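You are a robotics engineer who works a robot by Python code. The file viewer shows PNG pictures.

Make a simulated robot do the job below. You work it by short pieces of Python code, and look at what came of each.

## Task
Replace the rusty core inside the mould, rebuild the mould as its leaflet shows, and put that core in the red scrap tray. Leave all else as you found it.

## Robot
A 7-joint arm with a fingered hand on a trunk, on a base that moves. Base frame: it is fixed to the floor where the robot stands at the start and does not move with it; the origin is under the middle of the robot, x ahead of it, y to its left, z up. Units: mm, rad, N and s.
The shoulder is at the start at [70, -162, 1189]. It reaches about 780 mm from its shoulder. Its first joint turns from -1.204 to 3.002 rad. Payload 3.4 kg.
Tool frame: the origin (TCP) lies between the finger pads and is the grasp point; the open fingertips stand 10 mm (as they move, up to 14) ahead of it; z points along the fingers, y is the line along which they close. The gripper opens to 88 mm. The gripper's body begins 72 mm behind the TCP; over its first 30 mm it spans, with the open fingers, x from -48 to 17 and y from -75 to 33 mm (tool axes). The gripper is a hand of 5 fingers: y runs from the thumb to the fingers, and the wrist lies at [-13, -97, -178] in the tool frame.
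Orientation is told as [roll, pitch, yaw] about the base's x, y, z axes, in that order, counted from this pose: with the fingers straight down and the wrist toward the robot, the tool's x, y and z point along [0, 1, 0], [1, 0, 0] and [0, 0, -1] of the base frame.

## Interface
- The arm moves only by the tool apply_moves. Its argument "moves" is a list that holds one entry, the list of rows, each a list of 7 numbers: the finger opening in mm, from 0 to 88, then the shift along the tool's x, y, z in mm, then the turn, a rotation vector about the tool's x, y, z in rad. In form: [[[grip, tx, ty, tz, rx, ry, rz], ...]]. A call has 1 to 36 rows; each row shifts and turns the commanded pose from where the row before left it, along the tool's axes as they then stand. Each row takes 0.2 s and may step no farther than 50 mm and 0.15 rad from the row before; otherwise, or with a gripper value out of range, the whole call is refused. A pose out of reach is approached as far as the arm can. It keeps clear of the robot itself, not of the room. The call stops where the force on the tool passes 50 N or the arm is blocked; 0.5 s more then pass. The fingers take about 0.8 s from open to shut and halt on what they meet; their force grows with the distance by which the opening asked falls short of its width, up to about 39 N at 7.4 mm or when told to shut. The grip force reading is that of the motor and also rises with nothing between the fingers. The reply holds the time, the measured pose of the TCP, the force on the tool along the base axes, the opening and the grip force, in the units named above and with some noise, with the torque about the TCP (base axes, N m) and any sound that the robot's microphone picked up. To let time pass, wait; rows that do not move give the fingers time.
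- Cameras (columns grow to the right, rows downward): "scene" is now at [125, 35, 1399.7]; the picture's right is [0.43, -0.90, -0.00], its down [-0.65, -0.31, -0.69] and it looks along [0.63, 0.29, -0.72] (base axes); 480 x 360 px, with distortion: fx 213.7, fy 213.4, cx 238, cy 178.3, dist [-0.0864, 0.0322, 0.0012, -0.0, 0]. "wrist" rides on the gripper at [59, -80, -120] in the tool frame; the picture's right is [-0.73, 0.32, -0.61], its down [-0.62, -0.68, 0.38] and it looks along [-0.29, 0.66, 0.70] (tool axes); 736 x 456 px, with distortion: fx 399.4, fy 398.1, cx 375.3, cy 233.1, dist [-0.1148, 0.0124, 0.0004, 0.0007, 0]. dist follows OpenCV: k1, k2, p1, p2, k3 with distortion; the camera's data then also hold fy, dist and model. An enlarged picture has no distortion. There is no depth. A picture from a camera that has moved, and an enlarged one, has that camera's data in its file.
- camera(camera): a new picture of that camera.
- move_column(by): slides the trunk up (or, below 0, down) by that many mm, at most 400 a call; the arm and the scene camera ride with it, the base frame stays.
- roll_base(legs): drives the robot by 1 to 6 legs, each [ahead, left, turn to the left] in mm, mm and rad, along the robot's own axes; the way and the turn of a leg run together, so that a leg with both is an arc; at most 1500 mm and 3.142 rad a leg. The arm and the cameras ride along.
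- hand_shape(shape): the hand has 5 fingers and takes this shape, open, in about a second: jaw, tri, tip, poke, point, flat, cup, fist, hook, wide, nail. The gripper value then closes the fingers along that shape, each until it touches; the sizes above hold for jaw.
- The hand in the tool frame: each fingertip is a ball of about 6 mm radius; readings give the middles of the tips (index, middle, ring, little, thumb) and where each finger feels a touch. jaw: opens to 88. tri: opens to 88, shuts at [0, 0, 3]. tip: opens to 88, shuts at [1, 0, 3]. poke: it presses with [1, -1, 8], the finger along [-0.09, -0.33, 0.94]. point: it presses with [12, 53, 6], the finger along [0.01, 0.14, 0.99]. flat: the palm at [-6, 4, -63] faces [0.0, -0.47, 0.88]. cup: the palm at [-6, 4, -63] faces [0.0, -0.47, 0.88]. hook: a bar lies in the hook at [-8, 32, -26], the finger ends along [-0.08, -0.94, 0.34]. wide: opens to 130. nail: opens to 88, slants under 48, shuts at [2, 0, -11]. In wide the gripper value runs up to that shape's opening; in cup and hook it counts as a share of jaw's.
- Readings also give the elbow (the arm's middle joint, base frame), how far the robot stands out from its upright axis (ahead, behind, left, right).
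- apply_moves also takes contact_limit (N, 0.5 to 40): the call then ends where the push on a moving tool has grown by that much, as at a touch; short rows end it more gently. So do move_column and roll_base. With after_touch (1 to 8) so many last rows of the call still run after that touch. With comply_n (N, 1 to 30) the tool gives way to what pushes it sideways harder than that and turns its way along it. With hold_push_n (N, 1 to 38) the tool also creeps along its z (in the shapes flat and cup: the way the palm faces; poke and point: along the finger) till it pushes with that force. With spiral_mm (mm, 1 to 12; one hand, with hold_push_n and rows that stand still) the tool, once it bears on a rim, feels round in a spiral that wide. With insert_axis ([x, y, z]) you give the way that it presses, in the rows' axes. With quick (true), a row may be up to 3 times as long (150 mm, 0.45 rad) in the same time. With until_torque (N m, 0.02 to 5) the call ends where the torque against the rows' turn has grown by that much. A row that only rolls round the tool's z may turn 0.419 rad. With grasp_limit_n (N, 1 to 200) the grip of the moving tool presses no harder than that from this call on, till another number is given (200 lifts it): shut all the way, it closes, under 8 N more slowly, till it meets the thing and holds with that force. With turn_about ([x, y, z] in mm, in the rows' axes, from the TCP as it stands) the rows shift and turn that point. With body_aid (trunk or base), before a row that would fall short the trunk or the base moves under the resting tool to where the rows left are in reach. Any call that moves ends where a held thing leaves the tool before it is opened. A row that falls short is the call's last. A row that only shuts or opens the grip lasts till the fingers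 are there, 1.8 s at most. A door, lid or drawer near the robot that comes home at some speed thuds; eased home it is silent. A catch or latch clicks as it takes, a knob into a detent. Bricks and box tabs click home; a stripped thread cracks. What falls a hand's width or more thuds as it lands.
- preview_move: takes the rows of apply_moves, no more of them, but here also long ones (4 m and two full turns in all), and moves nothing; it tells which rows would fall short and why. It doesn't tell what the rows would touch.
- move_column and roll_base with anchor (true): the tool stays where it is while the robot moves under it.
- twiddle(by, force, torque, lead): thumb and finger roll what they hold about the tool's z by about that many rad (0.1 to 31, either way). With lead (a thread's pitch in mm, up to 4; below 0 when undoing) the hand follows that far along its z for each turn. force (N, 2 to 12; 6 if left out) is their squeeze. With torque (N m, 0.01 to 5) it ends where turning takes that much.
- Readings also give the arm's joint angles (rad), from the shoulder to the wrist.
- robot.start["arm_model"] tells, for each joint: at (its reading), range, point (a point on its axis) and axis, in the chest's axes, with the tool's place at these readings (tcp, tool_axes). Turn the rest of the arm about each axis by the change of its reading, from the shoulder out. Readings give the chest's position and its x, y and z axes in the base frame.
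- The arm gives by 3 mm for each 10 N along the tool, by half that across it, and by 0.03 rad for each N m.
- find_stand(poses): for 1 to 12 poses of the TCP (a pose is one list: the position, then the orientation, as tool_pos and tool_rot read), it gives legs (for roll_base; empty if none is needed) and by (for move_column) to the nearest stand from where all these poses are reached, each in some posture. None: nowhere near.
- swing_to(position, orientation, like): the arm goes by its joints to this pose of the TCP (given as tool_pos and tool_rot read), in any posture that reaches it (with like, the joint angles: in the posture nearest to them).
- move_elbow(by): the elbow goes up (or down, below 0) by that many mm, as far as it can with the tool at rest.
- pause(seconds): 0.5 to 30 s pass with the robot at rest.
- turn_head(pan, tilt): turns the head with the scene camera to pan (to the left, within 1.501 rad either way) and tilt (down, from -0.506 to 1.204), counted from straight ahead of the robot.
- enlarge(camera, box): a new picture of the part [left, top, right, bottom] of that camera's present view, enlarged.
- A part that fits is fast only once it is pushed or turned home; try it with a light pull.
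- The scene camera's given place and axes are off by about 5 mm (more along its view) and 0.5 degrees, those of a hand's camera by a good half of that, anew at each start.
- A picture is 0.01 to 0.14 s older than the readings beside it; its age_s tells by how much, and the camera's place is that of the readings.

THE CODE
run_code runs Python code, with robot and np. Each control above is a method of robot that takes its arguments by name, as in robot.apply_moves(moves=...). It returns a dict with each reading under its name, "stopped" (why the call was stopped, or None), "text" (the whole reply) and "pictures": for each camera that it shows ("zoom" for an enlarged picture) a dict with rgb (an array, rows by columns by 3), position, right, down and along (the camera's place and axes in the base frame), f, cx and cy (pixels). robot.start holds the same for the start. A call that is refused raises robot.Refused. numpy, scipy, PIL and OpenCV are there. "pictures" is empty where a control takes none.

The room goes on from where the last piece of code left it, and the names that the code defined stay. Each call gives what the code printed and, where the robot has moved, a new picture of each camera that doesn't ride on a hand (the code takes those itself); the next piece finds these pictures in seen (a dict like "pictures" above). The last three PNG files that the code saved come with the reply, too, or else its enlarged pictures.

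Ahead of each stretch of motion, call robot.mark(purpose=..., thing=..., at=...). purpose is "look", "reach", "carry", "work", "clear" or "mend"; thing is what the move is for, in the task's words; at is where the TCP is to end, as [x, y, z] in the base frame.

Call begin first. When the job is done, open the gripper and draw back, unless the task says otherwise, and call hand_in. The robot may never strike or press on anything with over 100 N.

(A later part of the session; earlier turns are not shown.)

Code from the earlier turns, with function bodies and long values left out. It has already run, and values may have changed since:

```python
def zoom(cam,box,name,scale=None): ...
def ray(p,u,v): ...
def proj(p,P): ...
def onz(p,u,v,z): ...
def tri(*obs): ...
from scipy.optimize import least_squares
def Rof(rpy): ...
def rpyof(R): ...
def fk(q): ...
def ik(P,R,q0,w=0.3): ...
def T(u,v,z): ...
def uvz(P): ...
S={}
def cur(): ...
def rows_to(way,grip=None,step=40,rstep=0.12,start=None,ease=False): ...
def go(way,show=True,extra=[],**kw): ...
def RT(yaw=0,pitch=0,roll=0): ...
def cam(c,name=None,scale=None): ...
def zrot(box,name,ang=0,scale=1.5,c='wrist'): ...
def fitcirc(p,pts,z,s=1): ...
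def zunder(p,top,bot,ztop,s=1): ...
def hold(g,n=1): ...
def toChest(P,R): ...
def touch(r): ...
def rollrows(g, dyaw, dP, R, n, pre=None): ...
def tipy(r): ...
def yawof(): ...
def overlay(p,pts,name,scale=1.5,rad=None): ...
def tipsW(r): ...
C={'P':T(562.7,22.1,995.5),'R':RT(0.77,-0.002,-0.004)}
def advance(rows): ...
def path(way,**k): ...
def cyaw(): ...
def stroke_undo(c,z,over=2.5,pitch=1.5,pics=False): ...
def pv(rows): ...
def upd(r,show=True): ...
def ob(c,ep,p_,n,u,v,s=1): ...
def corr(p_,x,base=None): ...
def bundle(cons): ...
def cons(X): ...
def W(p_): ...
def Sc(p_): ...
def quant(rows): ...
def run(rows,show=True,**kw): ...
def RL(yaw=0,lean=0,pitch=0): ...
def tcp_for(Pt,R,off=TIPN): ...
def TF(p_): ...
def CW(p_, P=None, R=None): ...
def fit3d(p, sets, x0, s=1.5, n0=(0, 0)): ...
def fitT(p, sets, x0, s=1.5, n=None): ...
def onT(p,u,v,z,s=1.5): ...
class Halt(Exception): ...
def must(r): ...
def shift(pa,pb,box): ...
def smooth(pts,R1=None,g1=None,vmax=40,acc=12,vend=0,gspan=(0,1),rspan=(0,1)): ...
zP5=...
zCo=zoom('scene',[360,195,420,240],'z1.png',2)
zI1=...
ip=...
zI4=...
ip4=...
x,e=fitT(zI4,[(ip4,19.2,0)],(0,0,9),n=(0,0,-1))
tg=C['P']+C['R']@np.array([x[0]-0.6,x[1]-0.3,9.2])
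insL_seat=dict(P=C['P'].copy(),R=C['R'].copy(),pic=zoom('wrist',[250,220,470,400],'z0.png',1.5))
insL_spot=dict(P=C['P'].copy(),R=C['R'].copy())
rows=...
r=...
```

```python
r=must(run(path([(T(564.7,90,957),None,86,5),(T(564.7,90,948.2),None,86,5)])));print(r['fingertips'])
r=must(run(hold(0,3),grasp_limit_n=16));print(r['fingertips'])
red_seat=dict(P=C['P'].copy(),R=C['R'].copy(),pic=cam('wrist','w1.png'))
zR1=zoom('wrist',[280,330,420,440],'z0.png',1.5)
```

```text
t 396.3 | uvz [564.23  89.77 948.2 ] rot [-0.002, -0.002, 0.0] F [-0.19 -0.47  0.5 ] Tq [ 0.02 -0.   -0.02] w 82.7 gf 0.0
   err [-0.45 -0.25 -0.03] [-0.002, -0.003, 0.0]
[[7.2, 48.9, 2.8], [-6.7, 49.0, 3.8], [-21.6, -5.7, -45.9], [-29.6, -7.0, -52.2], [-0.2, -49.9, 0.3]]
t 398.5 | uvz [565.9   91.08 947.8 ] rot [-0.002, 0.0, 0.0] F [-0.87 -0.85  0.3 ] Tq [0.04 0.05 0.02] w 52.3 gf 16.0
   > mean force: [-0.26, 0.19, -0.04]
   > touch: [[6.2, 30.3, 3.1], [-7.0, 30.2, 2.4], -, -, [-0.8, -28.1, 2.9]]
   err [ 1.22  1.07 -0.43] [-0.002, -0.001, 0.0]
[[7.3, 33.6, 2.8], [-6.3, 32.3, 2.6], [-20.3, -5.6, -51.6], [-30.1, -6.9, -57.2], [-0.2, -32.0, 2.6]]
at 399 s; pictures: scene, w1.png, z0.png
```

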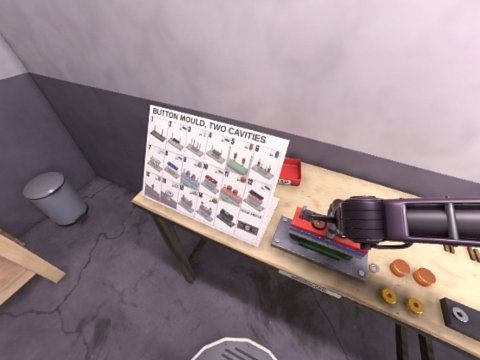

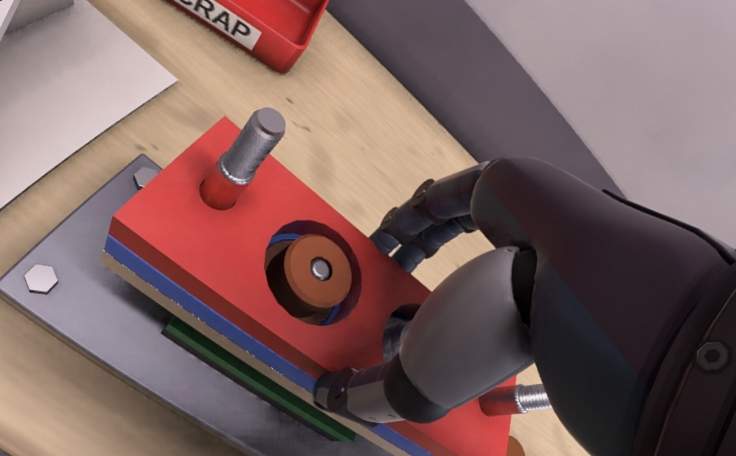

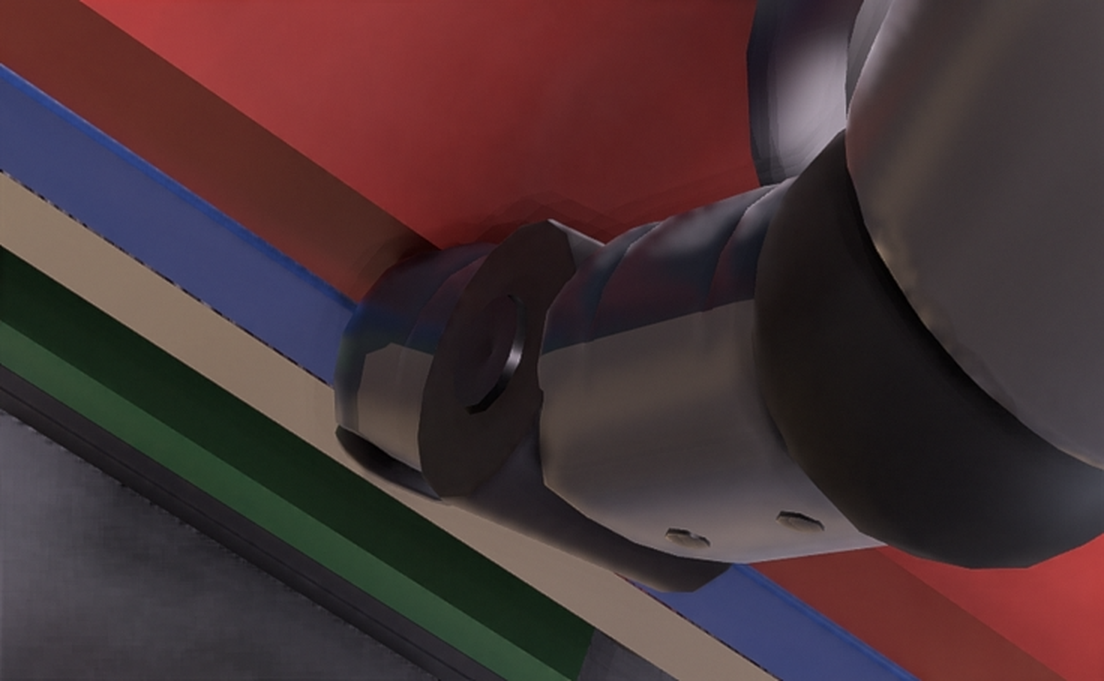

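```python
robot.mark(purpose='carry',thing='red plate of the mould',at=T(640,-300,854).tolist())
r=must(run(path([(C['P']+[0,0,9],None,0,3),(C['P']+[0,0,66],None,0,5)])+hold(0,2),contact_limit=9));print(r['fingertips'])
red_above=dict(P=C['P'].copy(),R=C['R'].copy(),pic=cam('wrist','w1.png'))
zR2s=zoom('scene',[280,175,400,265],'z1.png',2)
zR2=zoom('wrist',[280,330,420,440],'z0.png',1.5)
```

```text
t 402.3 | uvz [ 565.3    88.45 1012.4 ] rot [-0.001, -0.002, 0.0] F [-0.11 -0.59 -2.6 ] Tq [ 0.    0.01 -0.01] w 49.2 gf 16.0
   > mean force: [-0.49, 0.07, -2.95]
   > touch: [[6.6, 28.7, 3.0], [-8.0, 29.5, 3.9], -, -, [-0.8, -28.1, 3.5]]
   err [ 0.61 -1.54 -1.83] [-0.001, -0.002, 0.0]
[[7.3, 33.6, 2.8], [-7.9, 33.0, 3.6], [-20.8, -3.3, -54.5], [-31.3, -4.4, -58.8], [-1.1, -32.3, 2.8]]
at 402 s; pictures: scene, w1.png, z1.png, z0.png
```

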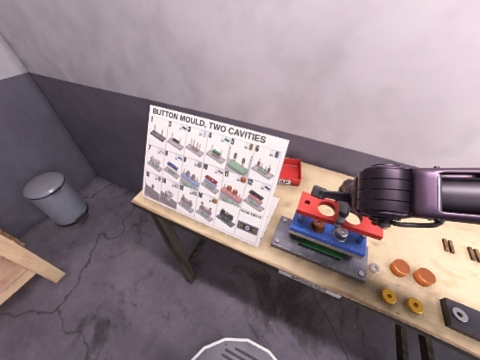

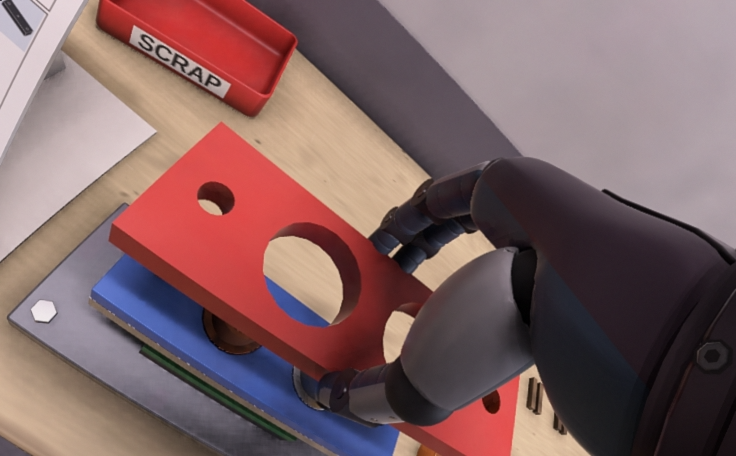

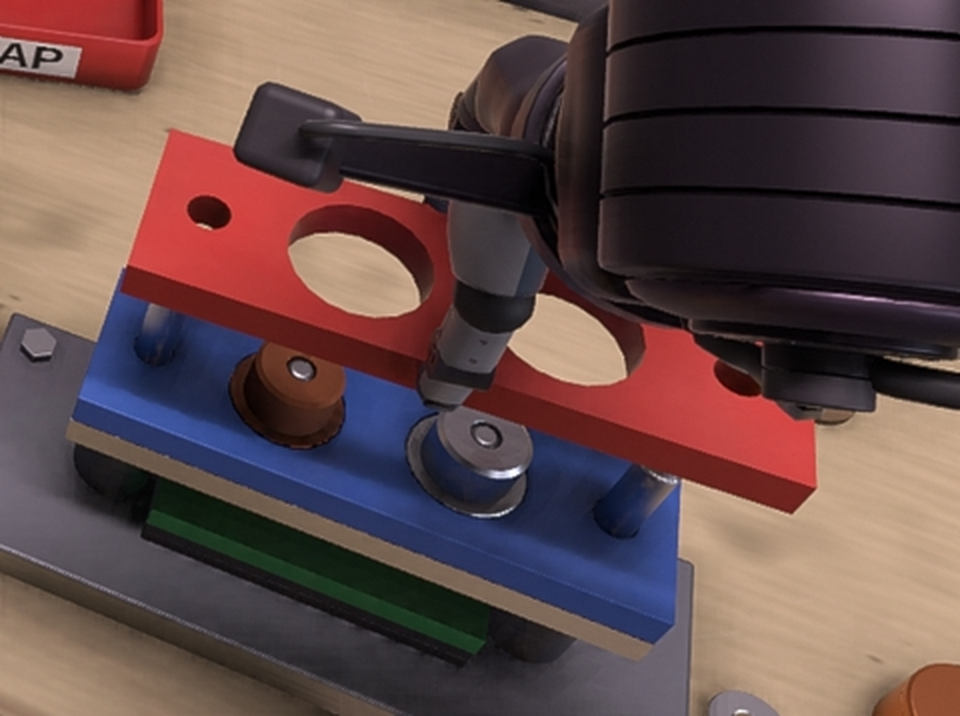

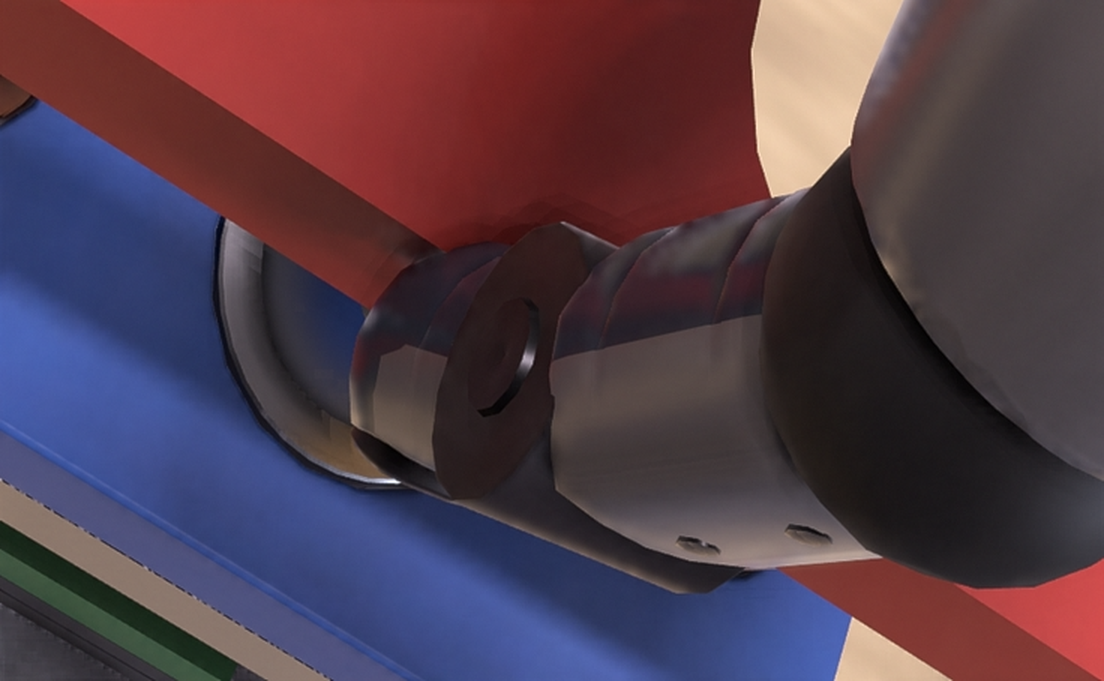

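```python
print('bars',[uvz(onz(W(zP5),u,v,842)) for u,v in [(405,69),(420,84),(464,131),(478,142)]])
rows=smooth([T(575,-20,1017),T(600,-150,1005),T(633,-280,930),T(638,-303,885),T(638,-303,862)],vmax=36,acc=8)
if pv(rows):
    r=must(run(rows));print(r['joint angles'],r['elbow'])
    r=run(path([(T(638,-303,848),None,0,1.5)]),contact_limit=3.5)
    r=run(hold(0,2))
    zR3=cam('wrist','w1.png')
    zR3s=zoom('scene',[292,200,372,260],'z2.png',2)
```

```text
bars [array([ 703.44, -249.55,  842.  ]), array([ 704.2 , -264.15,  842.  ]), array([ 704.21, -310.5 ,  842.  ]), array([ 708.74, -325.08,  842.  ])]
every row is in reach
t 406.8 | uvz [ 638.61 -304.03  861.6 ] rot [-0.001, -0.002, 0.0] F [ 0.4  -0.58 -3.5 ] Tq [-0.02 -0.01 -0.01] w 49.2 gf 16.2
   > touch: [[7.0, 30.2, 3.0], [-8.2, 30.3, 3.3], -, -, [0.3, -28.6, 1.9]]
   err [ 0.6  -1.05 -0.44] [-0.001, -0.002, 0.0]
[1.557, 1.201, -2.112, 1.302, -1.531, 0.393, -2.983] [363.2, -238.9, 1172.1]
t 409.1 | uvz [ 639.18 -302.61  855.  ] rot [-0.002, -0.002, 0.0] F [ 0.3  -0.57 -1.5 ] Tq [-0.02 -0.01 -0.02] w 48.8 gf 16.6
   > touch: [[6.7, 29.4, 3.2], [-8.4, 30.0, 3.5], -, -, [0.4, -27.4, 2.1]]
   > stopped in row 9: the force on the tool changed by as much as was asked; the commanded pose now lies on the row's line, as far along as the tool got
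   C [ 638.01 -302.97  855.  ]
t 409.5 | uvz [ 639.03 -302.88  854.9 ] rot [-0.001, -0.001, 0.001] F [ 0.06  0.29 -0.6 ] Tq [-0.03 -0.03 -0.01] w 48.8 gf 16.0
   > mean force: [0.11, 0.14, -1.1]
   > touch: [[6.6, 29.4, 2.6], [-6.4, 30.3, 2.5], -, -, [-0.1, -28.2, 2.9]]
   err [ 1.03  0.09 -0.1 ] [-0.001, -0.001, 0.001]
at 410 s; pictures: scene, w1.png, z2.png
```

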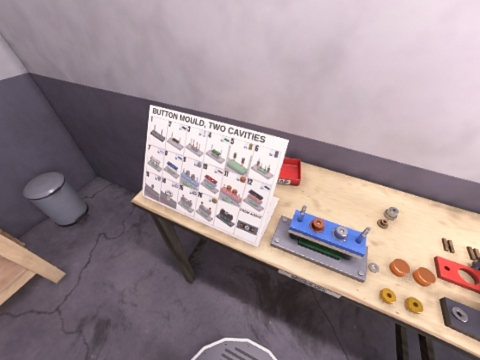

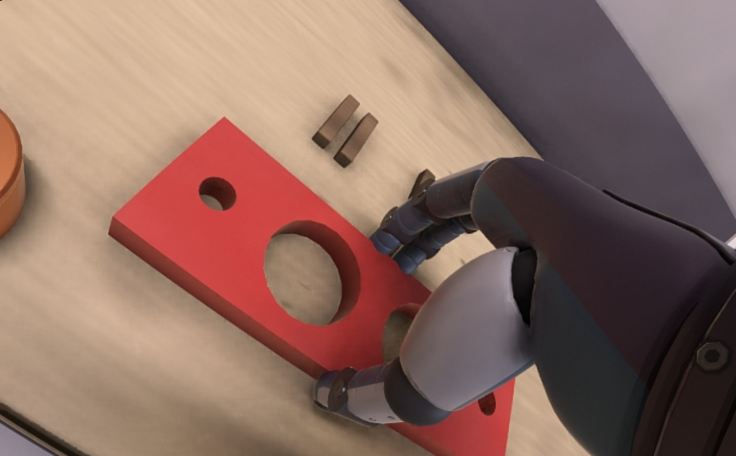

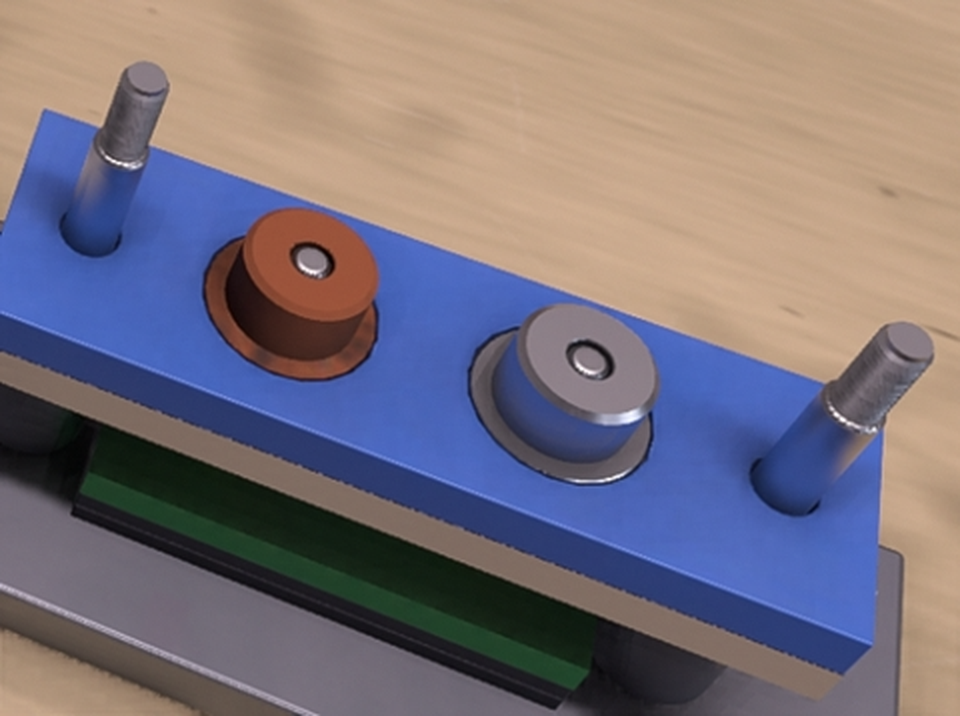

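```python
r=must(run(path([(C['P']-[0,0,0.4],None,0)]),False))
red_spot=dict(P=C['P'].copy(),R=C['R'].copy())
robot.mark(purpose='clear',thing='red plate of the mould',at=T(638,-303,890).tolist())
r=must(run([[62,0,0,0,0,0,0],[74,0,0,0,0,0,0]]));print(r['fingertips'])
red_spot['pic']=cam('wrist','w1.png')
q=Sc(zR3s);print('pins',uvz(onz(q,311/2,261/2,955)),uvz(onz(q,590/2,359/2,955)),uvz(onz(q,147/2,78/2,993.5)),uvz(onz(q,908/2,341/2,993.5)))
RC=RT(0.15);cCL=(564.9,117.9)
robot.mark(purpose='reach',thing='rusty core',at=T(*cCL,949).tolist())
rows=smooth([T(638,-303,885),T(620,-220,975),T(580,-20,1022),T(566,100,1012),T(*cCL,985),T(*cCL,966)],RC,46,vmax=45,acc=14,gspan=(0.15,0.7),rspan=(0.3,0.85))
if pv(rows):
    r=must(run(rows+hold(46)));print(r['joint angles'],r['fingertips'])
    zC0=zoom('wrist',[250,220,470,400],'z1.png',1.5)
```

```text
t 411.6 | uvz [ 639.03 -302.88  854.6 ] rot [-0.004, -0.001, 0.0] F [ 0.28 -0.15 -0.1 ] Tq [-0.01 -0.02  0.03] w 75.1 gf 0.0
   > mean force: [0.04, -0.05, 0.17]
   err [ 1.03  0.09 -0.  ] [-0.004, -0.002, 0.0]
[[6.8, 42.3, 3.3], [-7.0, 42.5, 2.8], [-21.1, -6.4, -46.7], [-30.8, -7.0, -52.5], [-1.1, -43.8, 3.5]]
pins [564.03 117.85 955.  ] [564.72  61.86 955.  ] [564.8  161.37 993.5 ] [564.88  18.04 993.5 ]
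every row is in reach
t 415.8 | uvz [565.14 118.3  963.6 ] rot [-0.002, 0.0, 0.152] F [-0.17 -0.37  0.2 ] Tq [ 0.01 -0.02 -0.01] w 45.7 gf 0.0
   err [ 0.27  0.4  -2.41] [-0.002, -0.001, 0.002]
[1.812, 0.517, -2.016, 2.169, -2.271, 1.206, -1.415] [[6.4, 29.2, 4.2], [-6.8, 28.8, 2.9], [-21.4, -5.8, -46.0], [-30.5, -7.8, -52.0], [-0.1, -28.8, 2.8]]
at 416 s; pictures: scene, w1.png, z1.png
```

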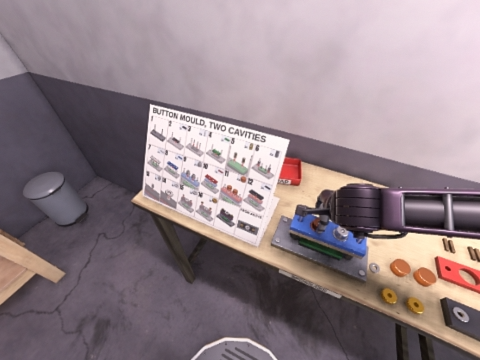

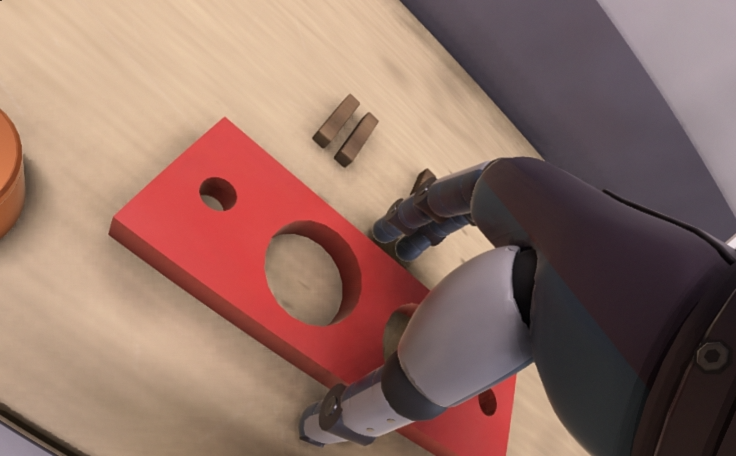

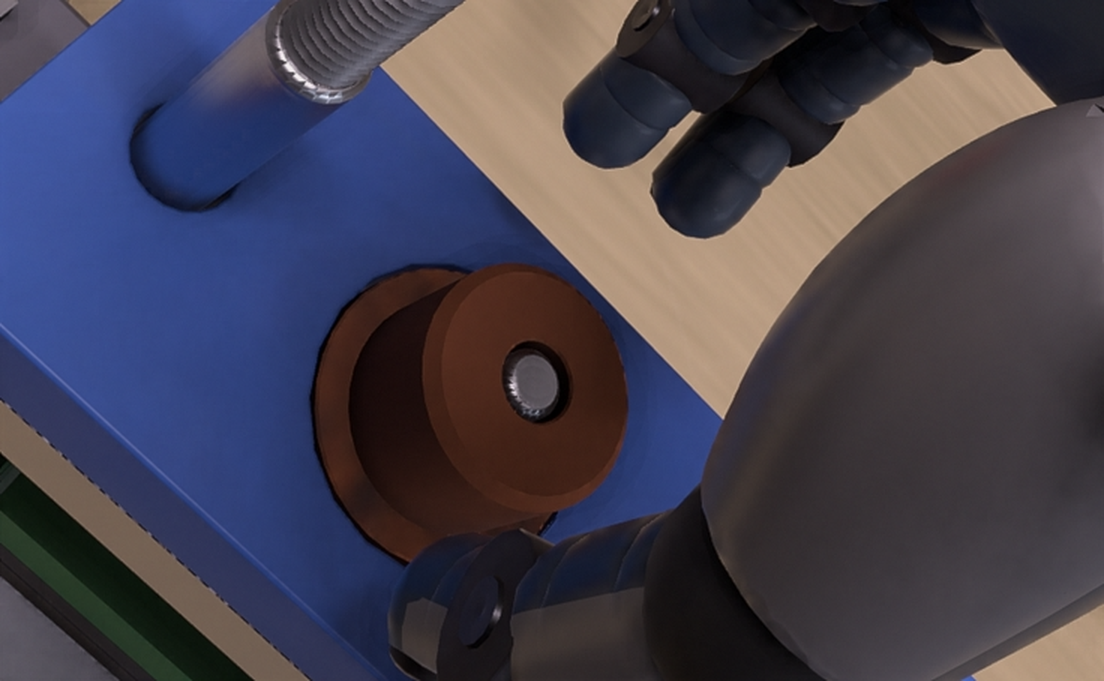

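```python
def circT(p,pts,z,s=1.5):
    Q=np.array([onT(p,u,v,z,s)[:2] for u,v in pts]);A=np.c_[2*Q,np.ones(len(Q))];x=np.linalg.lstsq(A,(Q**2).sum(1),rcond=None)[0];return x[:2],round(2*np.sqrt(x[2]+x[0]**2+x[1]**2),2)
bore=[(530,342),(505,360),(505,395),(540,422),(568,405),(570,370),(550,346)]
top=[(510,273),(465,295),(442,360),(460,440),(510,488),(570,493),(615,455),(626,390),(600,315),(555,279)]
for z in (9,10,11,12): print(z,circT(zC0,bore,z),circT(zC0,top,z),onT(zC0,535,381,z))
```

```text
9 (array([-1.18, -1.42]), np.float64(9.16)) (array([-1.19, -1.33]), np.float64(24.71)) [-0.86 -1.58  9.  ]
10 (array([-1.67, -0.83]), np.float64(9.23)) (array([-1.67, -0.73]), np.float64(24.9)) [-1.35 -0.99 10.  ]
11 (array([-2.15, -0.23]), np.float64(9.3)) (array([-2.16, -0.14]), np.float64(25.09)) [-1.83 -0.39 11.  ]
12 (array([-2.64,  0.37]), np.float64(9.37)) (array([-2.65,  0.46]), np.float64(25.28)) [-2.31  0.21 12.  ]
at 416 s; pictures: none, as the robot has not moved
```

```python
C['P']=C['P']+T(0.3,0,-1.3)
tg=C['P']+C['R']@np.array([-2.3,-0.2,16.3])
r=must(run(path([(tg,None,42,6)])+hold(0,3),grasp_limit_n=12));print(r['fingertips'])
core_seat=dict(P=C['P'].copy(),R=C['R'].copy(),pic=zoom('wrist',[280,220,450,360],'z0.png',1.5));print(uvz(C['P']))
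robot.mark(purpose='carry',thing='rusty core',at=T(670,-135,867).tolist())
r=must(run(path([(C['P']+[0,0,38],None,0,5)])+hold(0,2),contact_limit=7));print(r['fingertips'])
core_above=dict(P=C['P'].copy(),R=C['R'].copy(),pic=zoom('wrist',[200,220,450,420],'z1.png',1.5),pic2=zoom('wrist',[280,220,450,360],'z2.png',1.5))
```

```text
t 418.4 | uvz [565.37 115.71 946.2 ] rot [-0.002, 0.0, 0.152] F [-0.03 -0.71  0.7 ] Tq [-0.04  0.01 -0.01] w 21.6 gf 12.0
   > mean force: [-0.13, -0.03, 0.05]
   > touch: [[6.2, 13.1, 3.1], [-6.2, 11.0, 2.6], -, -, [-0.7, -13.4, 2.1]]
   err [ 0.05  0.11 -2.21] [-0.002, -0.001, 0.002]
[[7.2, 17.6, 2.9], [-6.6, 15.0, 3.4], [-21.1, -5.6, -50.9], [-29.9, -6.2, -56.3], [-0.3, -16.7, 1.7]]
[565.32 115.6  948.41]
t 420.5 | uvz [565.51 115.38 985.7 ] rot [-0.002, 0.0, 0.152] F [ 0.17  0.37 -1.3 ] Tq [-0.01  0.01 -0.01] w 19.5 gf 12.6
   > mean force: [0.2, 0.12, -1.61]
   > touch: [[9.0, 13.5, 3.3], [-3.8, 12.5, 4.1], -, -, [1.7, -13.1, 2.8]]
   err [ 0.18 -0.2  -0.71] [-0.002, -0.001, 0.002]
[[7.2, 17.6, 2.9], [-7.1, 13.5, 3.0], [-21.6, -3.8, -55.5], [-31.5, -5.5, -59.4], [1.7, -17.1, 2.4]]
at 421 s; pictures: scene, z0.png, z1.png, z2.png
```

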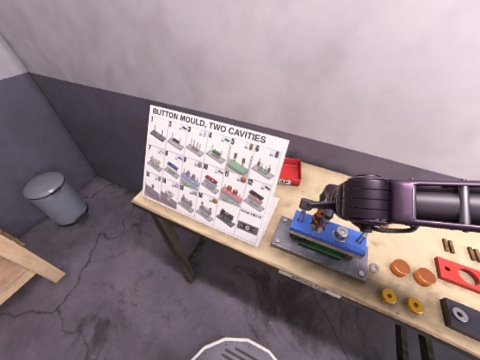

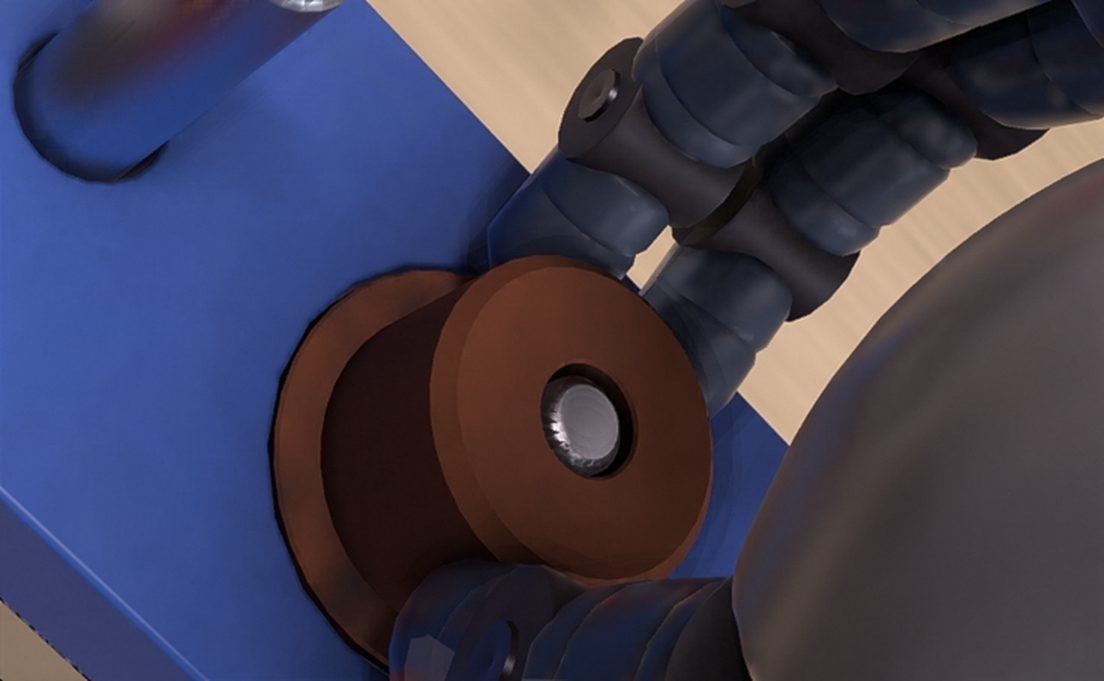

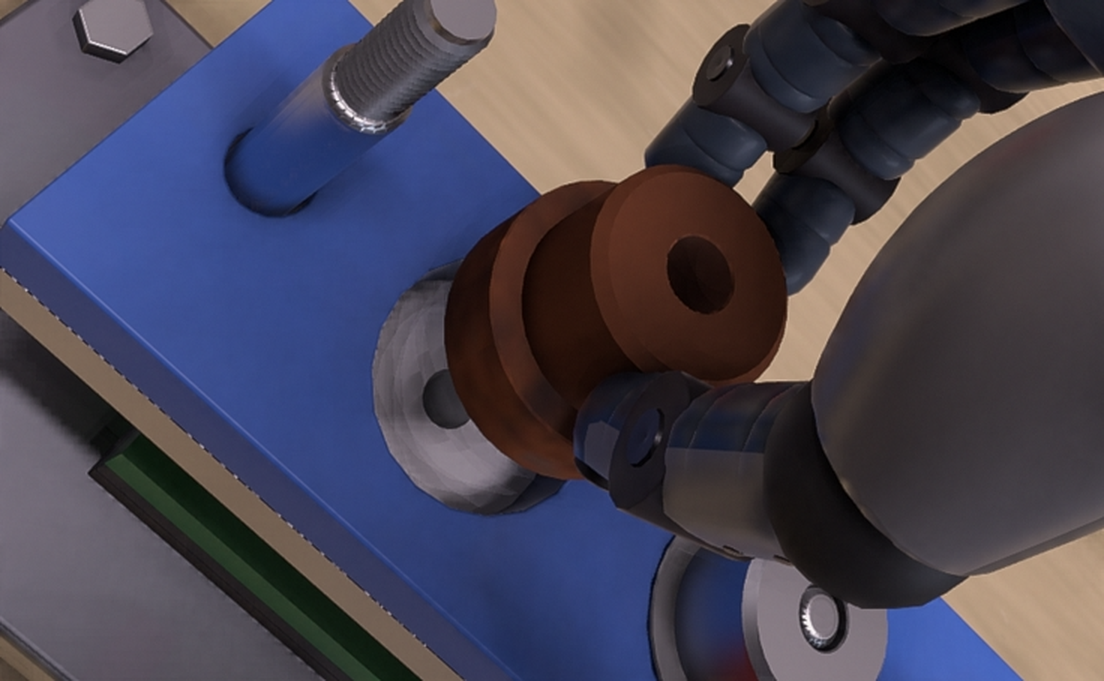

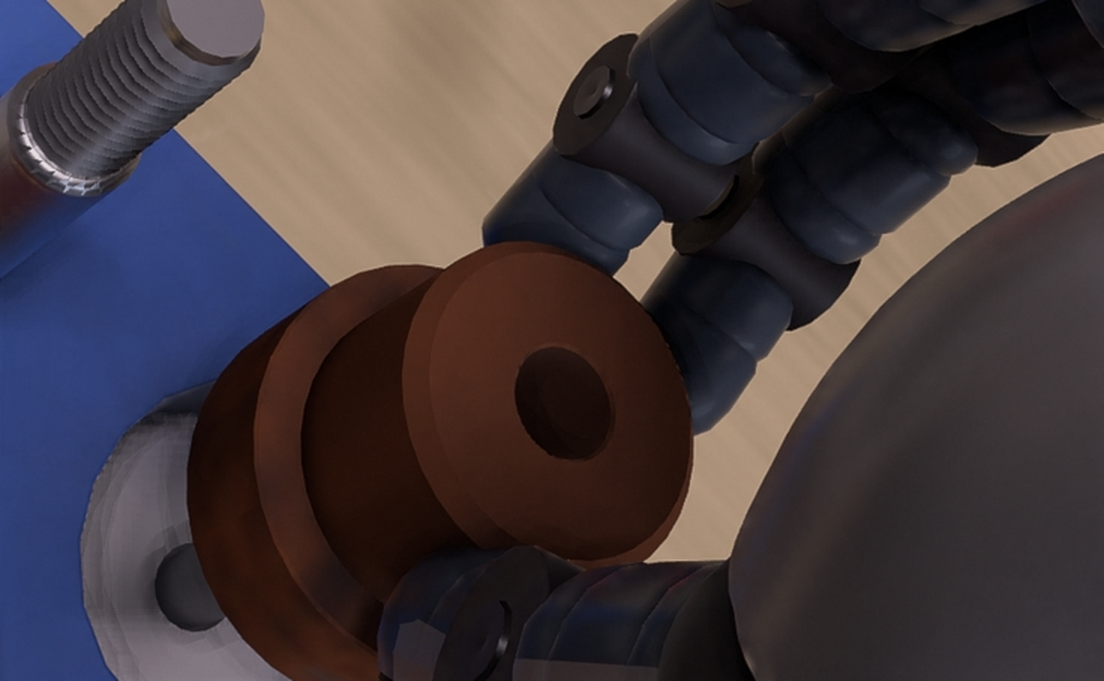

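```python
rows=smooth([T(567,108,1012),T(580,40,1030),T(620,-60,1012),T(668,-132,940),T(672,-138,900),T(672,-138,873)],vmax=40,acc=10)
if pv(rows):
    r=must(run(rows));print(r['joint angles'])
    r=run(path([(T(672,-138,860),None,0,1.5)]),contact_limit=3)
    zC3=zoom('wrist',[280,220,450,360],'z0.png',1.5)
    zC3s=zoom('scene',[292,200,352,245],'z2.png',2)
    wC3=cam('wrist','w1.png')
```

```text
every row is in reach
t 423.6 | uvz [ 673.45 -140.35  871.5 ] rot [0.0, 0.0, 0.152] F [-0.19 -0.47 -1.3 ] Tq [ 0.01 -0.04 -0.01] w 19.2 gf 12.0
   > touch: [[7.6, 13.9, 3.2], [-4.0, 11.5, 3.3], -, -, [0.7, -13.0, 3.2]]
   err [ 1.45 -2.35 -1.47] [-0.0, -0.0, 0.002]
[1.644, 0.967, -2.169, 1.552, -2.053, 0.492, -2.32]
t 425.2 | uvz [ 672.02 -139.27  868.7 ] rot [-0.002, 0.0, 0.152] F [-0.69  0.64 -0.5 ] Tq [-0.01  0.01 -0.01] w 19.1 gf 12.3
   > touch: [[8.2, 14.7, 3.4], [-4.3, 11.8, 4.4], -, -, [1.1, -13.5, 3.9]]
   > stopped in row 6: the force on the tool changed by as much as was asked; the commanded pose now lies on the row's line, as far along as the tool got
   C [ 672.   -138.    868.71]
at 425 s; pictures: scene, z0.png, z2.png, w1.png
```

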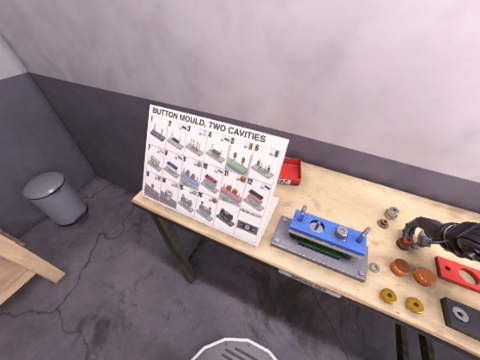

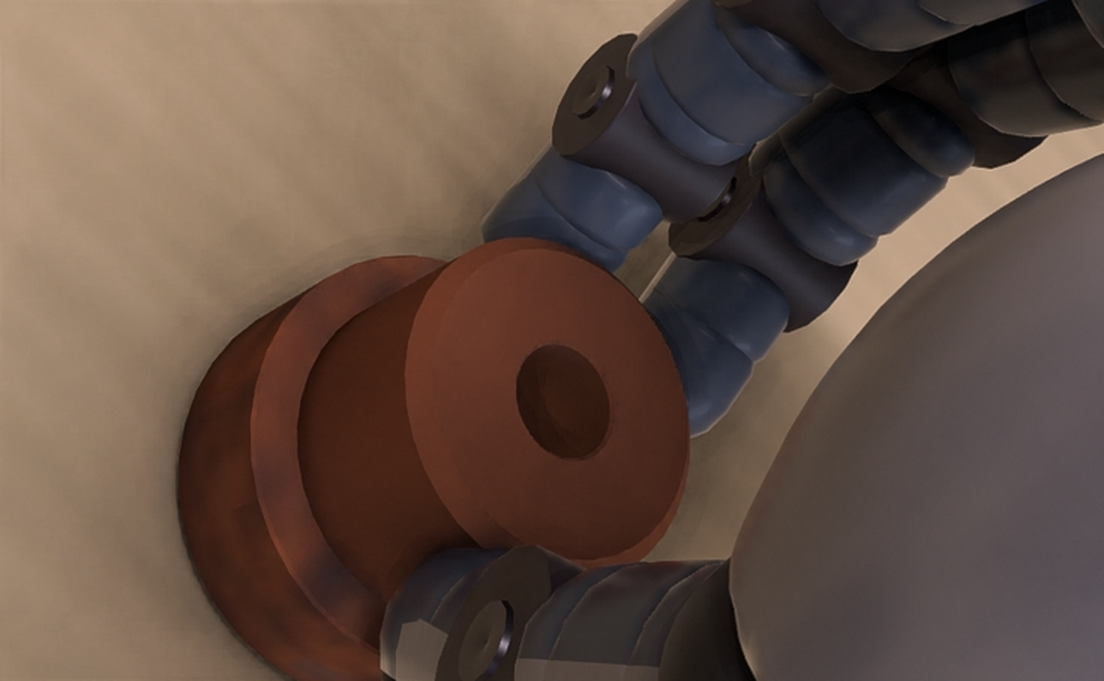

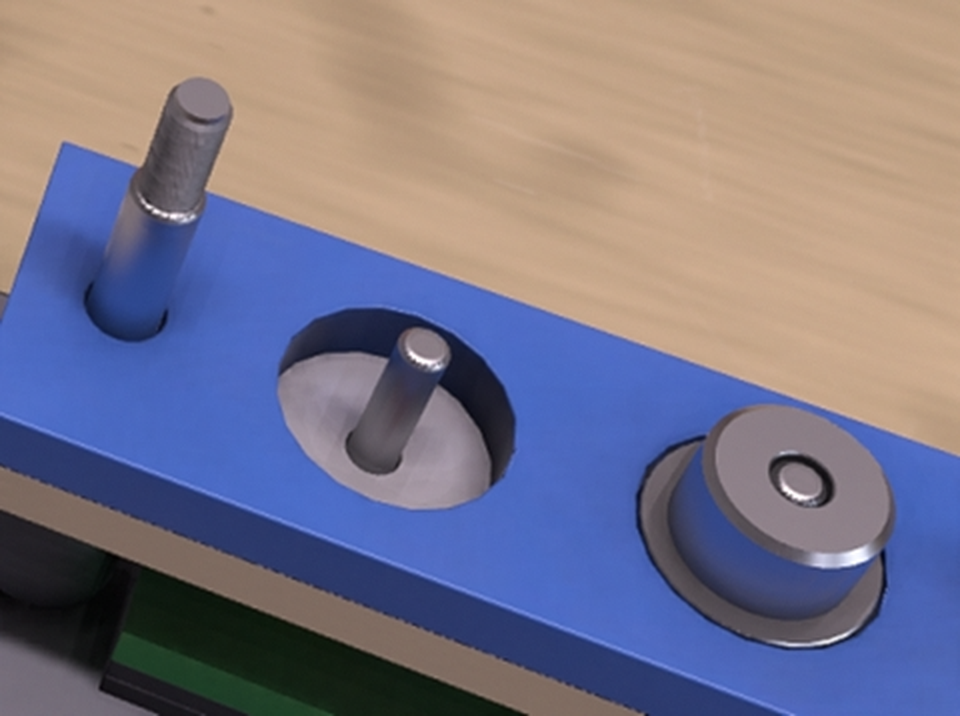

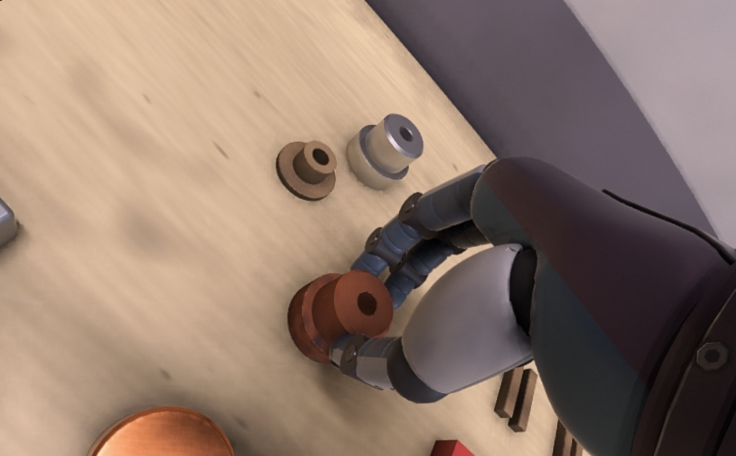

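```python
r=must(run(path([(C['P']-[0,0,0.4],None,0)]),False))
rusty_spot=dict(P=C['P'].copy(),R=C['R'].copy())
robot.mark(purpose='clear',thing='rusty core',at=T(672,-138,895).tolist())
r=must(run(hold(42),False))
rusty_spot['pic']=zoom('wrist',[280,220,450,360],'z0.png',1.5)
print(uvz(onz(W(wC3),406,133,873.5)),uvz(onz(CW(wC3),406,133,873.5)),uvz(tri((W(wC3),406,133),(Sc(zCo),535/2,245/2))[0]))
robot.mark(purpose='reach',thing='new core',at=T(767.5,-101,868).tolist())
rows=smooth([T(672,-138,890),T(700,-128,908),T(755,-105,903),T(767.5,-101,885)],RC,44,vmax=35,acc=12)
if pv(rows):
    r=must(run(rows+hold(44)));print(r['joint angles'],r['fingertips'])
    zC4=zoom('wrist',[250,220,470,400],'z1.png',1.5)
```

```text
[ 769.14 -100.47  873.5 ] [ 767.79 -100.54  873.5 ] [ 768.8  -100.49  873.8 ]
every row is in reach
t 428.9 | uvz [ 767.28 -101.11  884.  ] rot [0.0, 0.002, 0.152] F [ 0.1  -0.02 -0.1 ] Tq [ 0.02  0.01 -0.03] w 43.9 gf 0.0
   err [-0.17 -0.14 -1.01] [-0.001, 0.002, 0.002]
[1.546, 0.642, -2.047, 1.04, -1.576, 0.52, -2.759] [[7.4, 27.7, 2.4], [-6.7, 28.1, 2.3], [-20.7, -6.9, -47.0], [-30.8, -7.0, -51.9], [-0.4, -28.4, 2.7]]
at 429 s; pictures: scene, z0.png, z1.png
```

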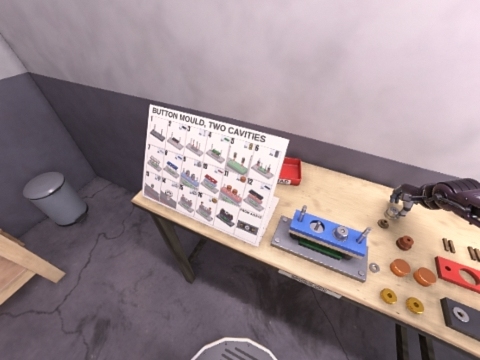

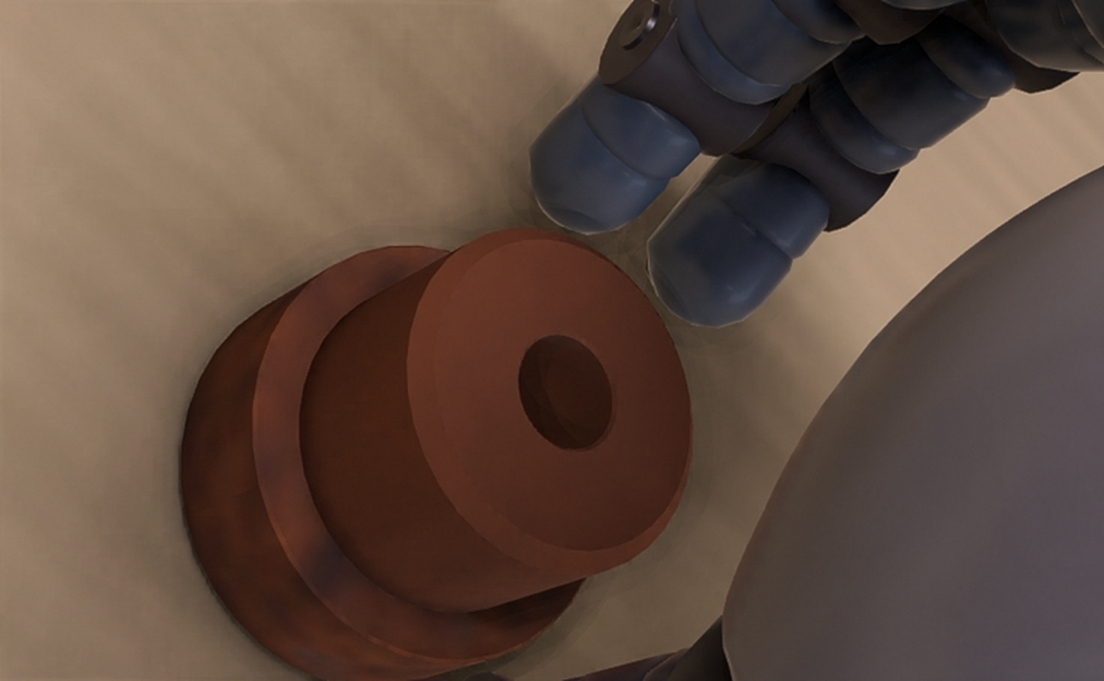

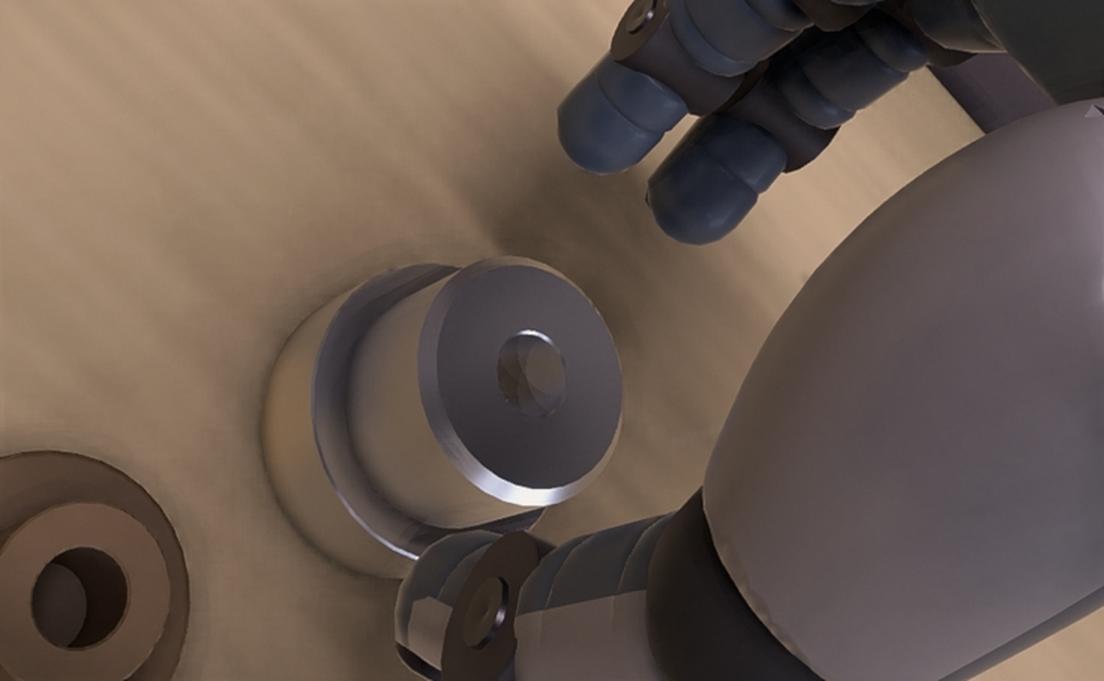

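```python
top4=[(505,264),(460,286),(437,352),(455,432),(505,481),(565,487),(610,448),(622,385),(595,306),(550,270)]
for z in (10,11,12): print(z,circT(zC4,top4,z),onT(zC4,532,373,z))
for z in (-4,-5,-6): print(z,'seat',onT(core_seat['pic'],589,421,z),'held',onT(core_above['pic2'],564,402,z),'table',onT(zC3,562,402,z))
```

```text
10 (array([-0.76, -0.29]), np.float64(25.08)) [-0.62 -0.41 10.  ]
11 (array([-1.24,  0.31]), np.float64(25.27)) [-1.1   0.19 11.  ]
12 (array([-1.72,  0.91]), np.float64(25.47)) [-1.58  0.79 12.  ]
-4 seat [ 1.15  0.77 -4.  ] held [ 3.85  0.72 -4.  ] table [ 4.01  0.6  -4.  ]
-5 seat [ 1.67  0.08 -5.  ] held [ 4.35  0.03 -5.  ] table [ 4.51 -0.08 -5.  ]
-6 seat [ 2.19 -0.6  -6.  ] held [ 4.84 -0.65 -6.  ] table [ 5.   -0.76 -6.  ]
at 429 s; pictures: none, as the robot has not moved
```

```python
tg=C['P']+C['R']@np.array([-3.1,0.2,16.3])
r=must(run(path([(tg,None,41,6)])+hold(0,3),grasp_limit_n=11));print(r['fingertips'])
zC5=zoom('wrist',[280,220,450,360],'z0.png',1.5)
robot.mark(purpose='carry',thing='new core',at=(core_seat['P']).tolist())
r=must(run(smooth([C['P']+[0,0,45]],vmax=20,acc=8)))
zC6=zoom('wrist',[250,220,450,380],'z1.png',1.5)
```

```text
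t 431.6 | uvz [ 768.04 -104.61  869.2 ] rot [-0.002, 0.0, 0.152] F [ 1.38 -0.26 -0.4 ] Tq [-0.03 -0.04 -0.02] w 21.3 gf 9.3
   > mean force: [0.03, -0.23, 0.25]
   > touch: [[6.0, 13.0, 2.7], [-4.7, 11.7, 3.0], -, -, [1.1, -13.0, 1.5]]
   err [-0.06 -0.62  0.49] [-0.002, -0.001, 0.002]
[[8.2, 17.0, 3.6], [-7.1, 15.2, 3.8], [-20.5, -5.7, -51.2], [-30.2, -7.3, -55.9], [0.0, -17.9, 2.0]]
t 432.8 | uvz [ 768.31 -103.75  911.2 ] rot [-0.002, 0.0, 0.152] F [ 0.15  0.28 -1.  ] Tq [-0.01  0.01  0.  ] w 21.1 gf 11.2
   > touch: [[6.9, 13.7, 3.2], [-4.6, 12.1, 3.3], -, -, [0.7, -13.1, 2.4]]
   err [ 0.19  0.27 -2.51] [-0.002, -0.001, 0.002]
at 433 s; pictures: scene, z0.png, z1.png
```

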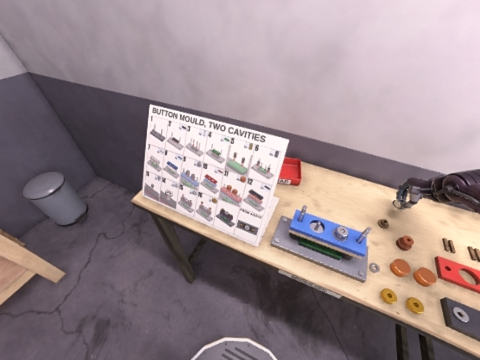

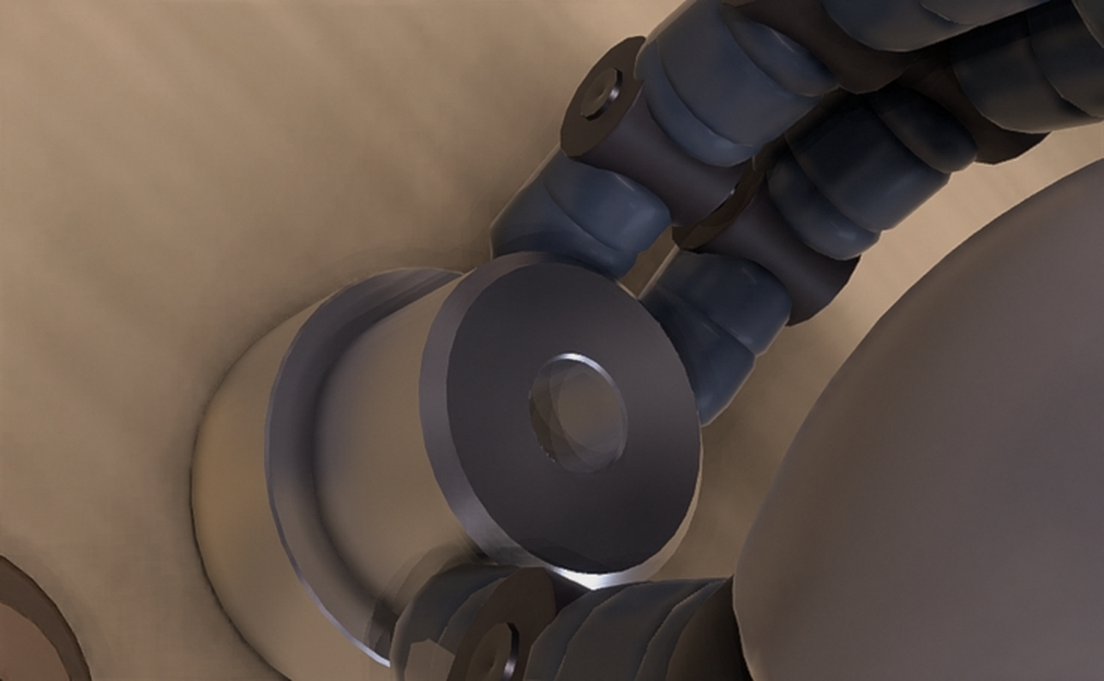

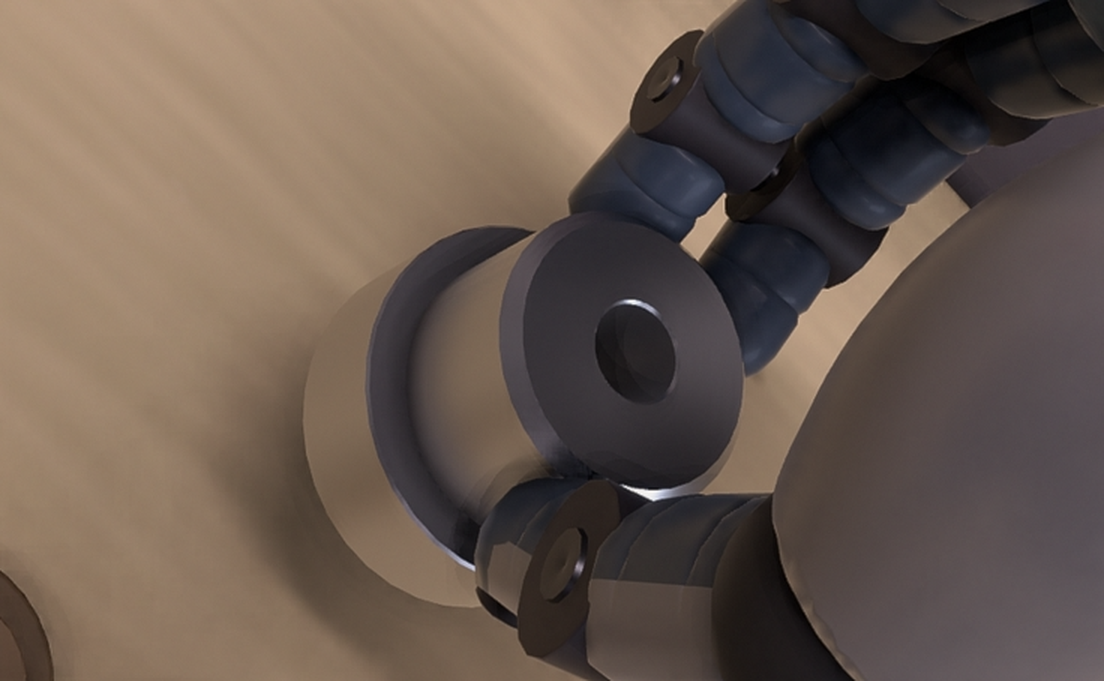

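```python
fl_new=[(490,226),(430,245),(380,310),(367,390),(385,470),(430,535),(470,567)]
fl_seat=[(425,270),(360,287),(300,345),(274,440),(290,540),(335,620),(375,657)]
fl_tab=[(410,268),(340,292),(290,352),(266,445),(280,540),(325,615),(385,665)]
def circfix(p,pts,z,rad,s=1.5):
    Q=np.array([onT(p,u,v,z,s)[:2] for u,v in pts]);r_=least_squares(lambda c:np.linalg.norm(Q-c,axis=1)-rad,[0,0]);return r_.x,round(float(np.std(r_.fun)),2)
print('top  new',onT(zC6,637,351,-5),'on table',onT(zC5,578,413,-5),'seat',onT(core_seat['pic'],589,421,-5))
print('flange new',circfix(zC6,fl_new,13,18),'table',circfix(zC5,fl_tab,13,18),'seat',circfix(core_seat['pic'],fl_seat,13,18))
off=np.array([1.0,0.1,0])
P_above=core_seat['P']-core_seat['R']@off+[0,0,37]
rows=smooth([T(740,-80,975),T(650,20,1028),T(585,95,1028),P_above+[0,0,18],P_above],core_seat['R'],vmax=40,acc=10)
if pv(rows):
    r=must(run(rows+hold(0)));print(r['joint angles'])
    zC7=zoom('wrist',[200,220,450,420],'z1.png',1.5)
    zC7b=zoom('wrist',[280,220,450,360],'z0.png',1.5)
    zC7s=zoom('scene',[292,195,352,240],'z2.png',2)
```

```text
top  new [ 3.38  0.49 -5.  ] on table [ 2.84  0.03 -5.  ] seat [ 1.67  0.08 -5.  ]
flange new (array([3.11, 0.67]), 0.1) table (array([ 2.49, -0.02]), 0.09) seat (array([1.83, 0.24]), 0.04)
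every row is in reach
t 435.7 | uvz [565.47 115.18 984.3 ] rot [-0.002, 0.0, 0.152] F [-0.18  0.65 -0.6 ] Tq [ 0.01 -0.   -0.01] w 20.1 gf 11.0
   > touch: [[7.1, 14.4, 2.8], [-4.0, 11.5, 3.3], -, -, [0.3, -12.4, 2.3]]
   err [ 0.1   0.6  -1.14] [-0.002, -0.001, 0.002]
[1.922, 0.513, -2.066, 2.185, -2.203, 1.154, -1.405]
at 436 s; pictures: scene, z1.png, z0.png, z2.png
```

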